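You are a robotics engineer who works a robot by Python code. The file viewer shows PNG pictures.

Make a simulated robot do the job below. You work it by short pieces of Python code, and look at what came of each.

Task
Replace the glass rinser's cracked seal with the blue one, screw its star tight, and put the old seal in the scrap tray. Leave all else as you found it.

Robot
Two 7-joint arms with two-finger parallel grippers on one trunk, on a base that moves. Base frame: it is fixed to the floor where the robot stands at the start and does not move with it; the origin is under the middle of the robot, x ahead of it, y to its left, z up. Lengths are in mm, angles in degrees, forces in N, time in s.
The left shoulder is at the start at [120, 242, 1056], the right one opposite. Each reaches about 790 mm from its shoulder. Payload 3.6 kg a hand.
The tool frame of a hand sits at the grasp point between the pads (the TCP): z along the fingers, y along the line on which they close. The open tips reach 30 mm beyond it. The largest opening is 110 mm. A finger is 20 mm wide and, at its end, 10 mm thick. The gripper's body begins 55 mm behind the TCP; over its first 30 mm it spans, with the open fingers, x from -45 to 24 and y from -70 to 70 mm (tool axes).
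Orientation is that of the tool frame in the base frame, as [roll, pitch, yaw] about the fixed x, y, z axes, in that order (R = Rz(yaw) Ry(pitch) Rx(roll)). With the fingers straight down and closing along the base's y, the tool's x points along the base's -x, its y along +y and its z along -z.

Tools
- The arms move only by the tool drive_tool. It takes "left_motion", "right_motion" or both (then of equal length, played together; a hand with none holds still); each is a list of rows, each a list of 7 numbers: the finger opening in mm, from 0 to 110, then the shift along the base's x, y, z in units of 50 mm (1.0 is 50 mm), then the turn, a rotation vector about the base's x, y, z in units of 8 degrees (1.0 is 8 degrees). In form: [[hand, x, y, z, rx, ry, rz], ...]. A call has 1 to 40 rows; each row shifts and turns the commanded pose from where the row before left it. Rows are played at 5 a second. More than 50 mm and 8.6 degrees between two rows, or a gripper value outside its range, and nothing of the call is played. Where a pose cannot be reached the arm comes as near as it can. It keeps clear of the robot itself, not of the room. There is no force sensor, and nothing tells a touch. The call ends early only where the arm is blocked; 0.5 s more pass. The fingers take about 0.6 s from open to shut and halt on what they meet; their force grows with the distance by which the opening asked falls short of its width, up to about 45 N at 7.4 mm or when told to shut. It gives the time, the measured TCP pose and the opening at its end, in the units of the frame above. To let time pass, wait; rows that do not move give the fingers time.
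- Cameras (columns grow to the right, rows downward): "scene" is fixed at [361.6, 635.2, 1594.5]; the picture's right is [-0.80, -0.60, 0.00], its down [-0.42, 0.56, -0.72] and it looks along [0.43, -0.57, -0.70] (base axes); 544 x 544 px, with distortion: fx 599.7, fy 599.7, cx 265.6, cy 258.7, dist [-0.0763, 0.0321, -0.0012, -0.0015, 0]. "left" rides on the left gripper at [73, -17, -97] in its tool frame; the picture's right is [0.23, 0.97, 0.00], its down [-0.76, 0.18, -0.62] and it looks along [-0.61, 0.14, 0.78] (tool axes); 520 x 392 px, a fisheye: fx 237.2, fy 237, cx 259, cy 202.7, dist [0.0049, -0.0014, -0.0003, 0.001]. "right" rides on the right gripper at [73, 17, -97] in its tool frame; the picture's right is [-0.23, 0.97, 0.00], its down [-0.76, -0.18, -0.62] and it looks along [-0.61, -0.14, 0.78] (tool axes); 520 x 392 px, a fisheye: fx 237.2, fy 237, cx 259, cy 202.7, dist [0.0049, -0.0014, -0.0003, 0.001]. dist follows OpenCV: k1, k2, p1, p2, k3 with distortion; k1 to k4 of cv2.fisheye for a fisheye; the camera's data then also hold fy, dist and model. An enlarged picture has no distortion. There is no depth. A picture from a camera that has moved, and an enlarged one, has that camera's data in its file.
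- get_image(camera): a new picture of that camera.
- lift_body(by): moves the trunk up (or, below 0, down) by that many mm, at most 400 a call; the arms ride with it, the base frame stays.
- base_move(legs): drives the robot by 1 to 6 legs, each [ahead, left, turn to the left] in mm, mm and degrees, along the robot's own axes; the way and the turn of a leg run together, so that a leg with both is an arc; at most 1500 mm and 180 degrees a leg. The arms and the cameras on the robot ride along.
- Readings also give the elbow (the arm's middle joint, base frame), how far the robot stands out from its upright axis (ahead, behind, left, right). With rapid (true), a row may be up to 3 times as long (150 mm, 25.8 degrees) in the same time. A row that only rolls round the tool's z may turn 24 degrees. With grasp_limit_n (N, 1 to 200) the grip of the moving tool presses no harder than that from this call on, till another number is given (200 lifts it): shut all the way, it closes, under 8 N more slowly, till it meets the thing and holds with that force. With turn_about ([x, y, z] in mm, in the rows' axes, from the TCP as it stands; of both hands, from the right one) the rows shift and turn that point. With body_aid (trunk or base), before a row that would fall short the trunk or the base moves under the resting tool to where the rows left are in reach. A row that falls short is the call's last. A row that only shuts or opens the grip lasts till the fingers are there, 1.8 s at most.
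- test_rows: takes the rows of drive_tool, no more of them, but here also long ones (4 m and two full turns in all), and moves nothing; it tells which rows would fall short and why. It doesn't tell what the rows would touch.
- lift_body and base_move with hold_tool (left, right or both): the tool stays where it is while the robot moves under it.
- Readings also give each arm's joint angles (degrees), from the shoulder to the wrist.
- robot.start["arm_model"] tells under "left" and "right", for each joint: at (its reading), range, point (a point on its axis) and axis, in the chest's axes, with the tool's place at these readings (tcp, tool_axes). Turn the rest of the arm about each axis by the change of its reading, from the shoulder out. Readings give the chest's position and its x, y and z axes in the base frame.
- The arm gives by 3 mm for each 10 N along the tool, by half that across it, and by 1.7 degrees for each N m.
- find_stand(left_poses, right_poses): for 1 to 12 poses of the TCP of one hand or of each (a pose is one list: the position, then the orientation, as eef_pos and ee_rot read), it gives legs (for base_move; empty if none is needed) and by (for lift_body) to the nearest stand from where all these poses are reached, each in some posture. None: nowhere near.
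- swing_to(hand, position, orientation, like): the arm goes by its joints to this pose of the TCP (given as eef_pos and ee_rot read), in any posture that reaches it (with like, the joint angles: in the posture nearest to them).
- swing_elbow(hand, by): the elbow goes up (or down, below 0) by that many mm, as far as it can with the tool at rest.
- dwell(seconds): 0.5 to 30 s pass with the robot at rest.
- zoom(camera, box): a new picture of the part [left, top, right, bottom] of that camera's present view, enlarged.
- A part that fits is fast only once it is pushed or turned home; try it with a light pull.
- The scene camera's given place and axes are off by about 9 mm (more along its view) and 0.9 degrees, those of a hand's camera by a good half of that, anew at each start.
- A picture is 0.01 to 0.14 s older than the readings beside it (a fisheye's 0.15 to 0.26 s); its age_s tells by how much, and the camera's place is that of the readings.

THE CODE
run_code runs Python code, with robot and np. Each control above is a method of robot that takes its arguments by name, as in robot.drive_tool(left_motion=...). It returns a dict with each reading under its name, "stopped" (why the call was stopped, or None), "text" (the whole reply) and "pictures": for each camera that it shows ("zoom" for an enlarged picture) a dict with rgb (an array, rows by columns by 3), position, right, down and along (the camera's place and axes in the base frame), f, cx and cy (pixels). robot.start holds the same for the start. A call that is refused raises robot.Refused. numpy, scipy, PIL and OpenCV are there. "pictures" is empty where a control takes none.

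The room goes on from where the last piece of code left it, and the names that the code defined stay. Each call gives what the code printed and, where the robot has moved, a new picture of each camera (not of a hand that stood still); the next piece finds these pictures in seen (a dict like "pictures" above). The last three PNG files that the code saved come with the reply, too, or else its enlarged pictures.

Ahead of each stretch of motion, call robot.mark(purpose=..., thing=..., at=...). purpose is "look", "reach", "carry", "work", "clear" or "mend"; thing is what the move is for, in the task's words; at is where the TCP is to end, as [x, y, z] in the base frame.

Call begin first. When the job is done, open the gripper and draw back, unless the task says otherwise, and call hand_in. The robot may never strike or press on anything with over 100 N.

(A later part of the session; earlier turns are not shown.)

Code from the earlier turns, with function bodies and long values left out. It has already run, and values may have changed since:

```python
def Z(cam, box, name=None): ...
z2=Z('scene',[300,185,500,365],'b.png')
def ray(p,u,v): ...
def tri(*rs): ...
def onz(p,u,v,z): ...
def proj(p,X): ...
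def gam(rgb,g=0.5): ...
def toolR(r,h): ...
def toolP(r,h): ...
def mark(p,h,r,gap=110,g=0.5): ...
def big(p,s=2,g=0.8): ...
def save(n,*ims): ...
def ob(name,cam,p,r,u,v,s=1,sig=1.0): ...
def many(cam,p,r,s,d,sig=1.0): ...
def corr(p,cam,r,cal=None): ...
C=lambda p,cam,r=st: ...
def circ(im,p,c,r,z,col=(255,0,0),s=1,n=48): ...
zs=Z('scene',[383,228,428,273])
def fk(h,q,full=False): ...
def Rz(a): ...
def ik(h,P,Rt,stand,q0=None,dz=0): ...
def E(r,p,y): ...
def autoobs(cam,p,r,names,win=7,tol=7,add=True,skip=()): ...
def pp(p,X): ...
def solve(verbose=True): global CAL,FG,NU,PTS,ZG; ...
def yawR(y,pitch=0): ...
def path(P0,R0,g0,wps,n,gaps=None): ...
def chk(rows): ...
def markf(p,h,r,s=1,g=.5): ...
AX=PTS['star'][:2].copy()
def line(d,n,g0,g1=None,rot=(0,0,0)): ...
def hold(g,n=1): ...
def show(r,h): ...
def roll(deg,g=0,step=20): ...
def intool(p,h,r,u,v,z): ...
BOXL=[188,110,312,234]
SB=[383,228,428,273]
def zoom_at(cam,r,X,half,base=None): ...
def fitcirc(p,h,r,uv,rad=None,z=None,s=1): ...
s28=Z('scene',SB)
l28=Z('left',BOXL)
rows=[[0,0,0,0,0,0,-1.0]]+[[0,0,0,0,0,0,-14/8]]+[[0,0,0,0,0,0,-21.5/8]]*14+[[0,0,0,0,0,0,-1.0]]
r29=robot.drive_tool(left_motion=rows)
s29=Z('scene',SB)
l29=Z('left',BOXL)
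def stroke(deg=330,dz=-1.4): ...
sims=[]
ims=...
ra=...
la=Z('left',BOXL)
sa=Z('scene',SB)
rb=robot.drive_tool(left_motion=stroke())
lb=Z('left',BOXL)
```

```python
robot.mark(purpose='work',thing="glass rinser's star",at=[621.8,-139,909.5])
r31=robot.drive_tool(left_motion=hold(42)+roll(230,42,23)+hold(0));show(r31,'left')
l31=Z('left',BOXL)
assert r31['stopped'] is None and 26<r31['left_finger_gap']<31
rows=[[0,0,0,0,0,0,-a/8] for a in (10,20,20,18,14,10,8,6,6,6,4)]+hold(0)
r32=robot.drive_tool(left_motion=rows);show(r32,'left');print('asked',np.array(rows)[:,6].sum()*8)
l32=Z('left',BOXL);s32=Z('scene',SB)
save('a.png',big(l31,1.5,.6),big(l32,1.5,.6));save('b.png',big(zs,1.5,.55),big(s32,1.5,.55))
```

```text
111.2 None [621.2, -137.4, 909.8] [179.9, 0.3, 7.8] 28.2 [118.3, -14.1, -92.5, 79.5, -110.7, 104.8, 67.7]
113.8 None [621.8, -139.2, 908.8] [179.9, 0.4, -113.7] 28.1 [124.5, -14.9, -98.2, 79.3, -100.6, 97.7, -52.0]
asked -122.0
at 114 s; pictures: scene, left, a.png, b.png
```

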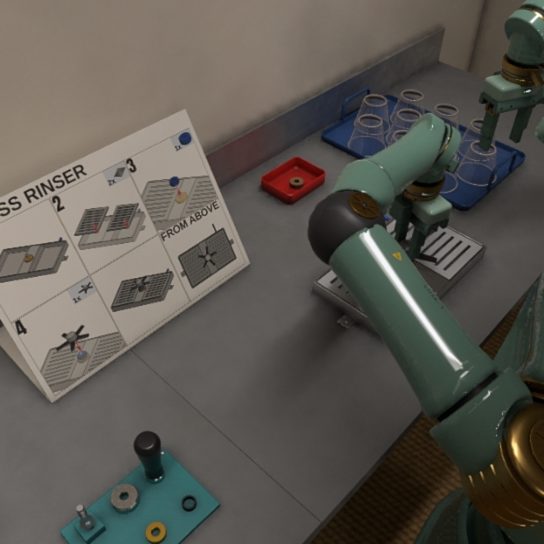

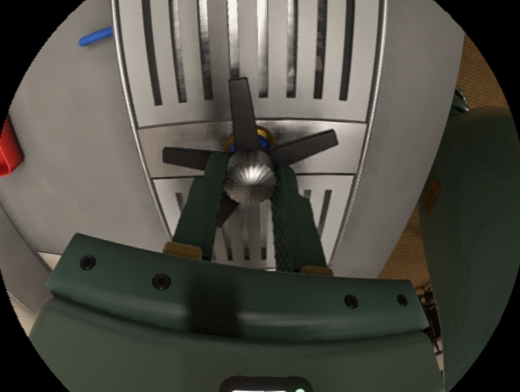

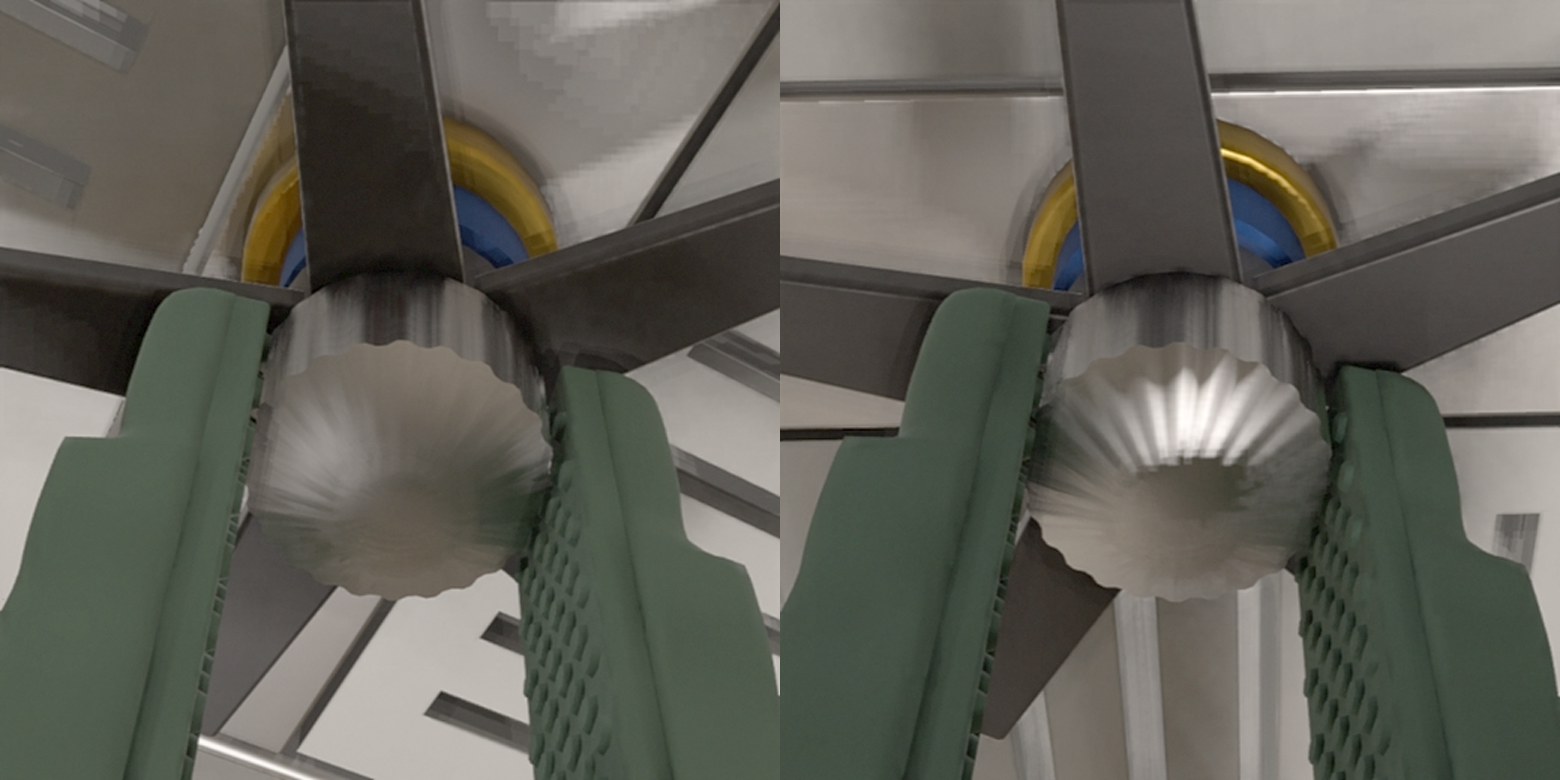

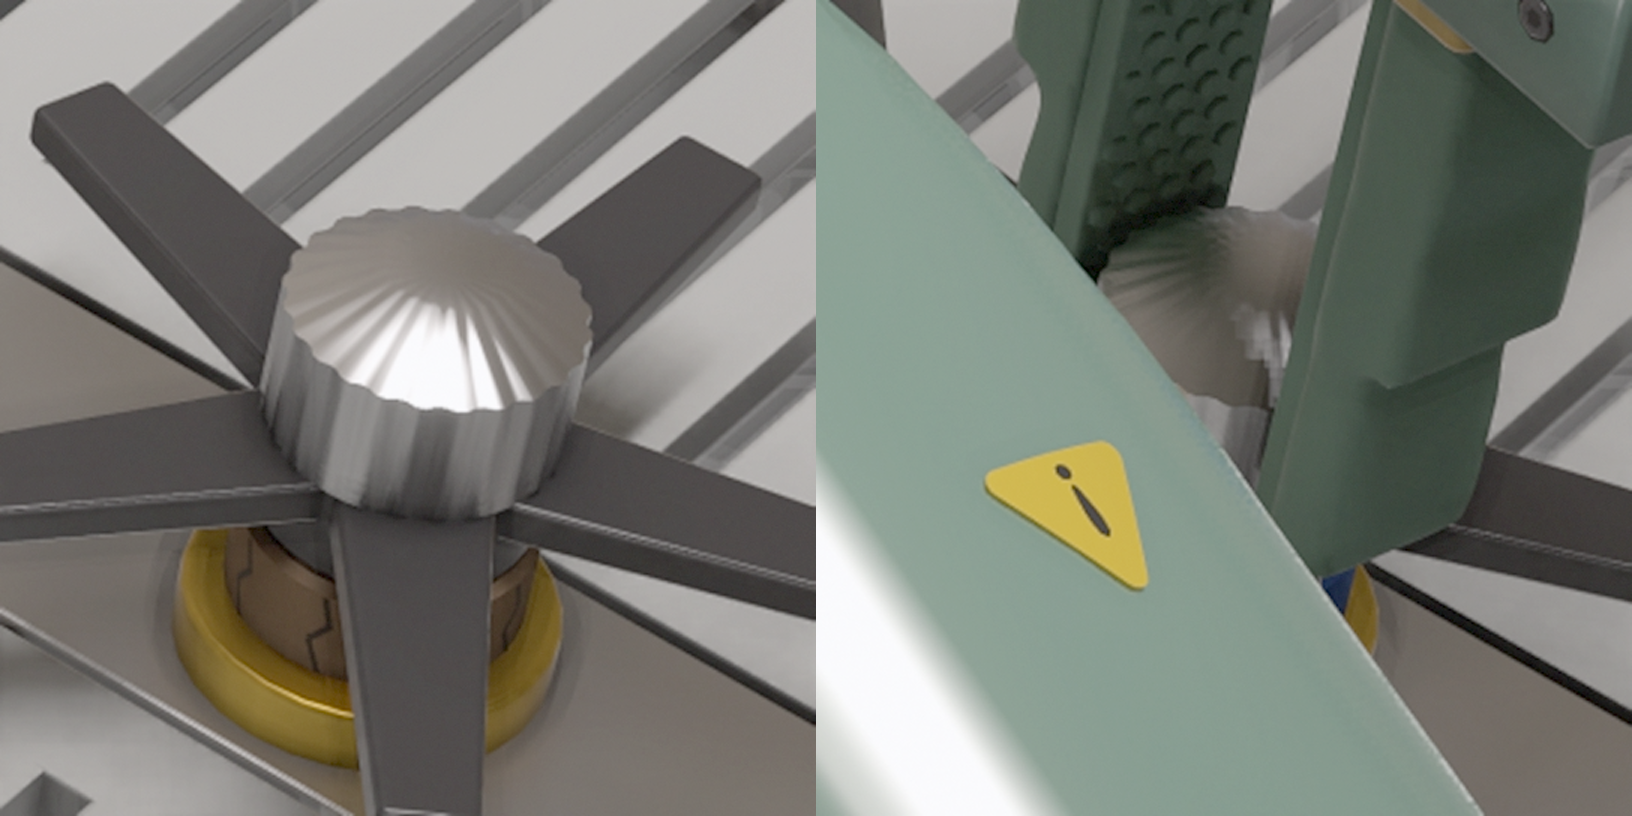

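```python
robot.mark(purpose='work',thing="glass rinser's star",at=[621.8,-139,909.2])
rows=[[0,0,0,0,0,0,-a/8] for a in (4,4,4,4)]+hold(0)
r33=robot.drive_tool(left_motion=rows);show(r33,'left')
l33=Z('left',BOXL);s33=Z('scene',SB)
save('a.png',big(l32,1.5,.6),big(l33,1.5,.6));save('b.png',big(s32,1.5,.55),big(s33,1.5,.55))
```

```text
114.8 None [621.4, -140.1, 908.5] [179.8, 0.2, -129.3] 28.9 [125.1, -15.0, -98.7, 79.2, -99.4, 97.0, -67.6]
at 115 s; pictures: scene, left, a.png, b.png
```

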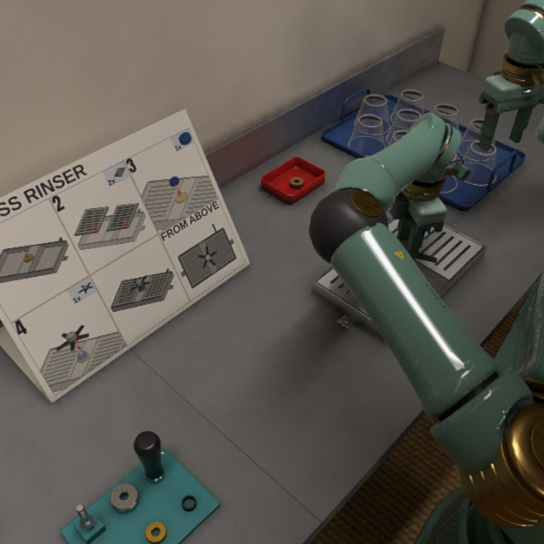

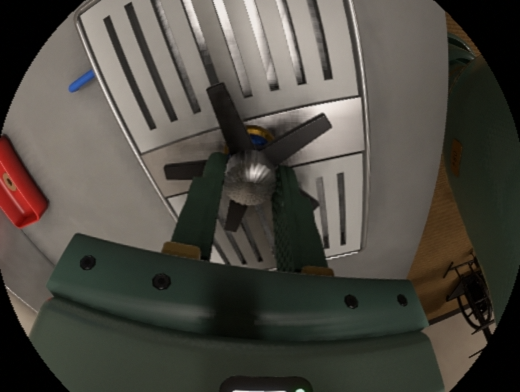

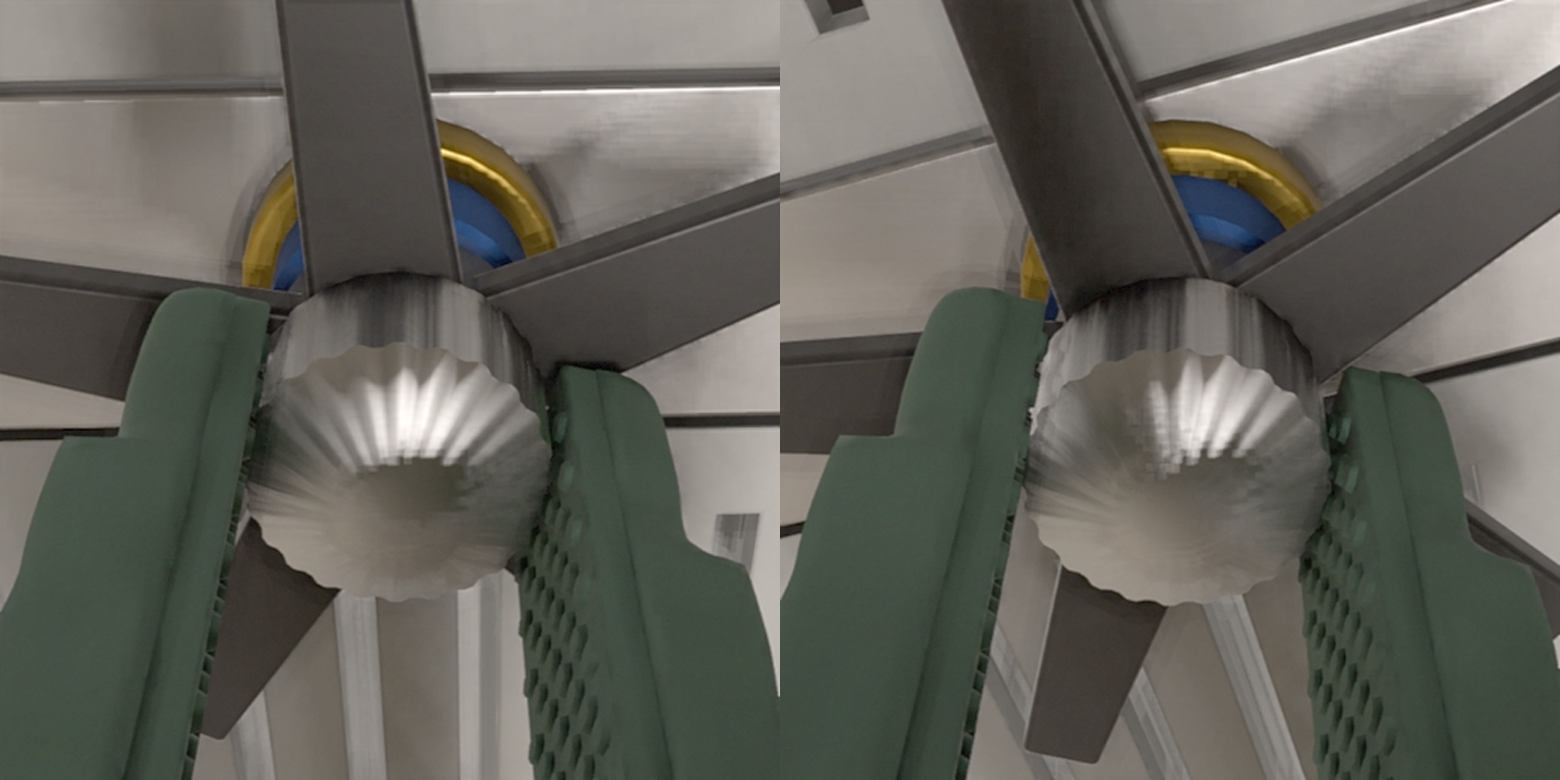

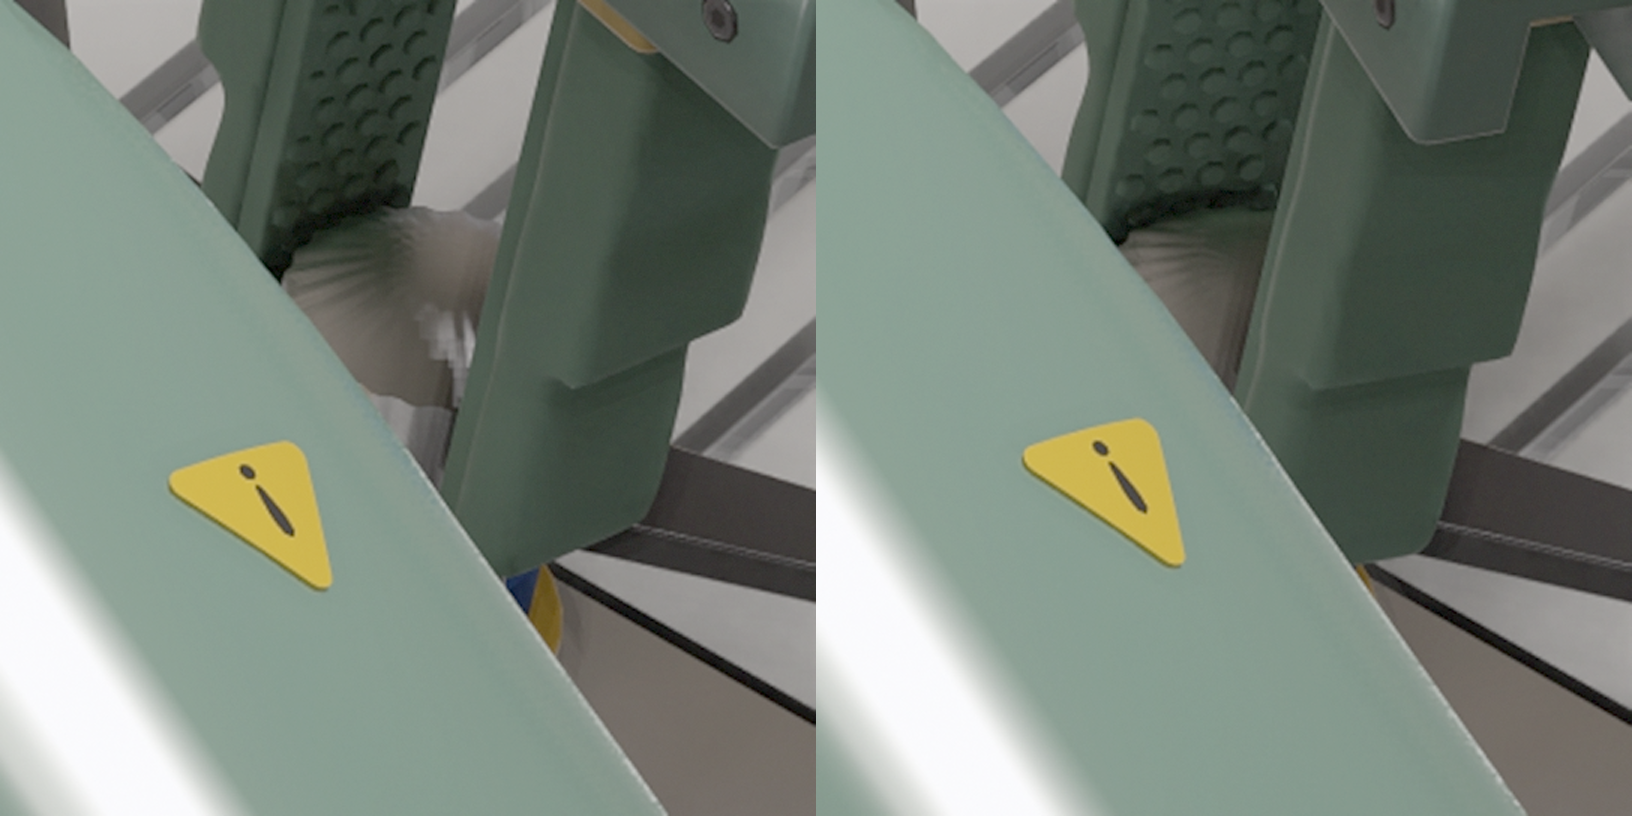

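```python
P0=np.array([621.8,-139.,909.1])
rows=hold(46)+[[46,0,0,6/50,0,0,0],[48,0,0,14/50,0,0,0]]+path(P0+[0,0,20],np.eye(3),48,([[619,-125,965],[595,20,1025],[570,150,1040]],np.eye(3)),11,80)
print(chk(rows),robot.test_rows(left_motion=rows)['text'])
robot.mark(purpose='clear',thing="glass rinser's star",at=[570,150,1040])
r34=robot.drive_tool(left_motion=rows+hold(80));show(r34,'left')
s34=Z('scene',SB);t34=Z('scene',[245,135,345,235]);w34=Z('scene',[300,185,500,365]);q34=zoom_at('right',r34,[*AX,870],30)
save('a.png',big(zs,1.5,.55),big(s34,1.5,.55));save('b.png',big(z2,1,.8),big(w34,1,.8));save('c.png',big(t34,1,.8),big(q34,1,.6))
```

```text
max step 44.5 mm 0.0 deg every row is in reach
118.4 None [570.0, 150.5, 1041.6] [-179.7, 0.0, -130.2] 80.1 [143.2, 40.5, -90.2, 125.6, -91.3, 113.2, -81.5]
at 118 s; pictures: scene, left, a.png, b.png, c.png
```

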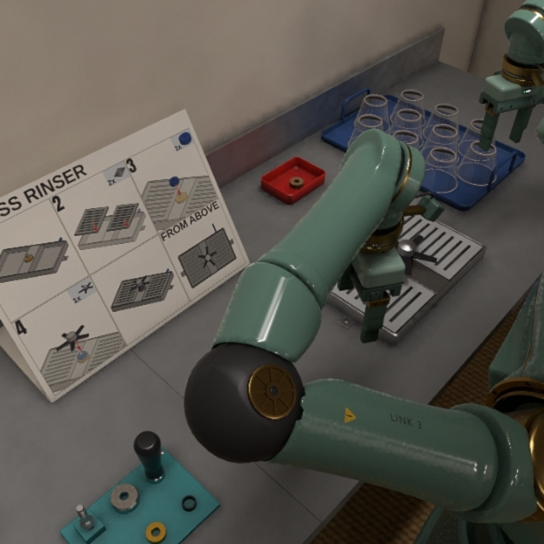

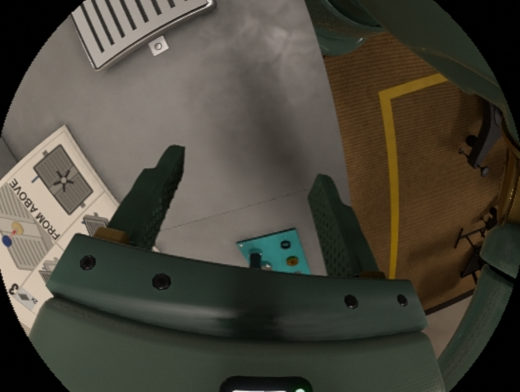

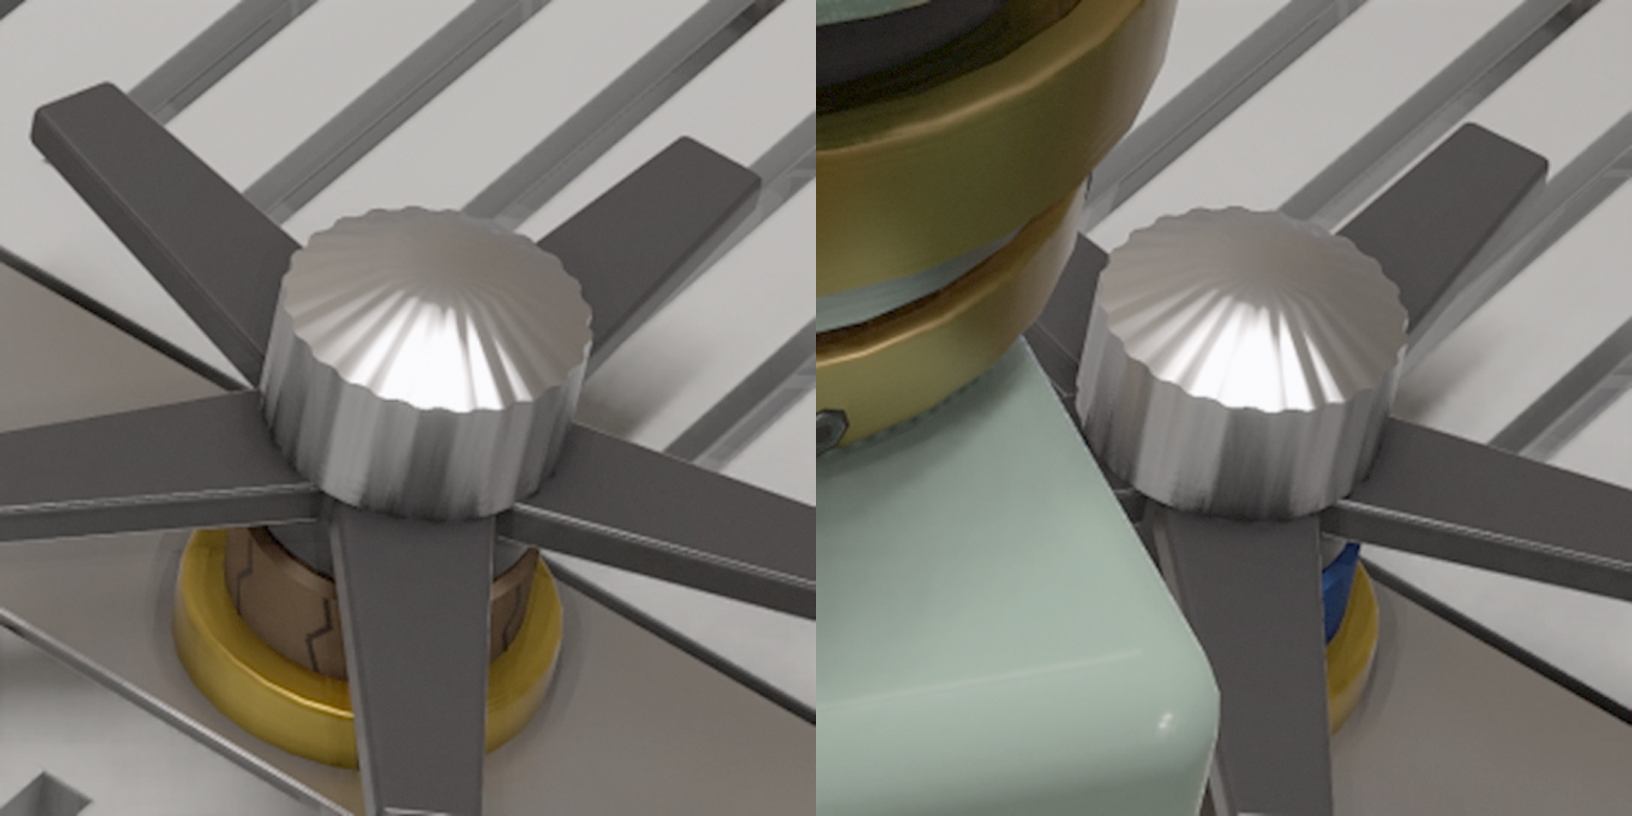

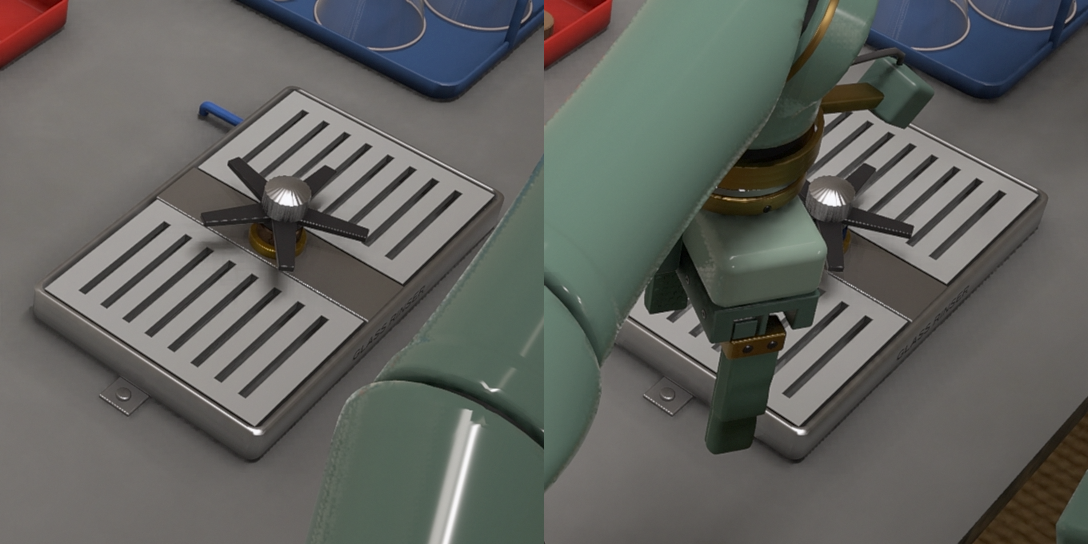

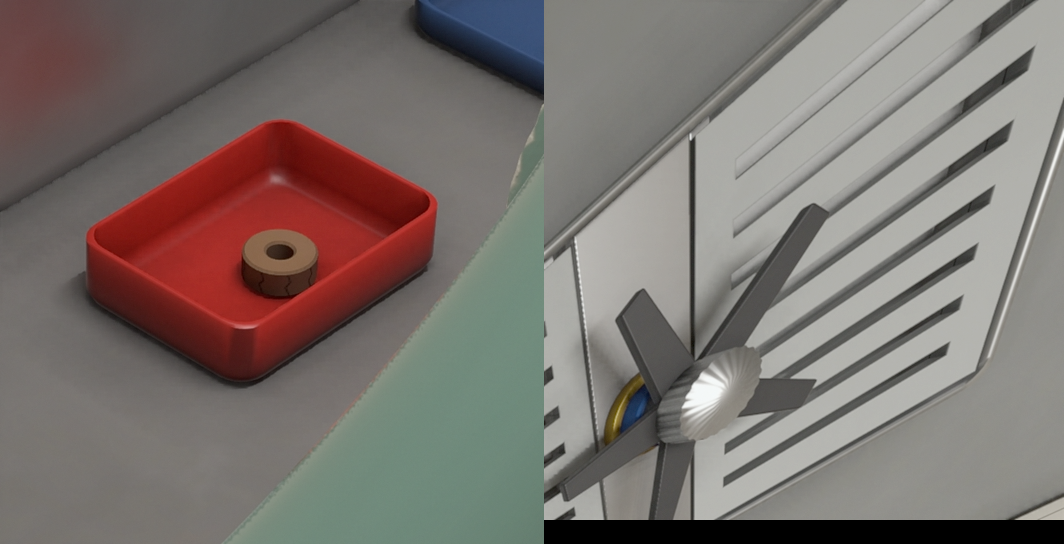

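Request:
hand_in()

```text
Handed in.
```

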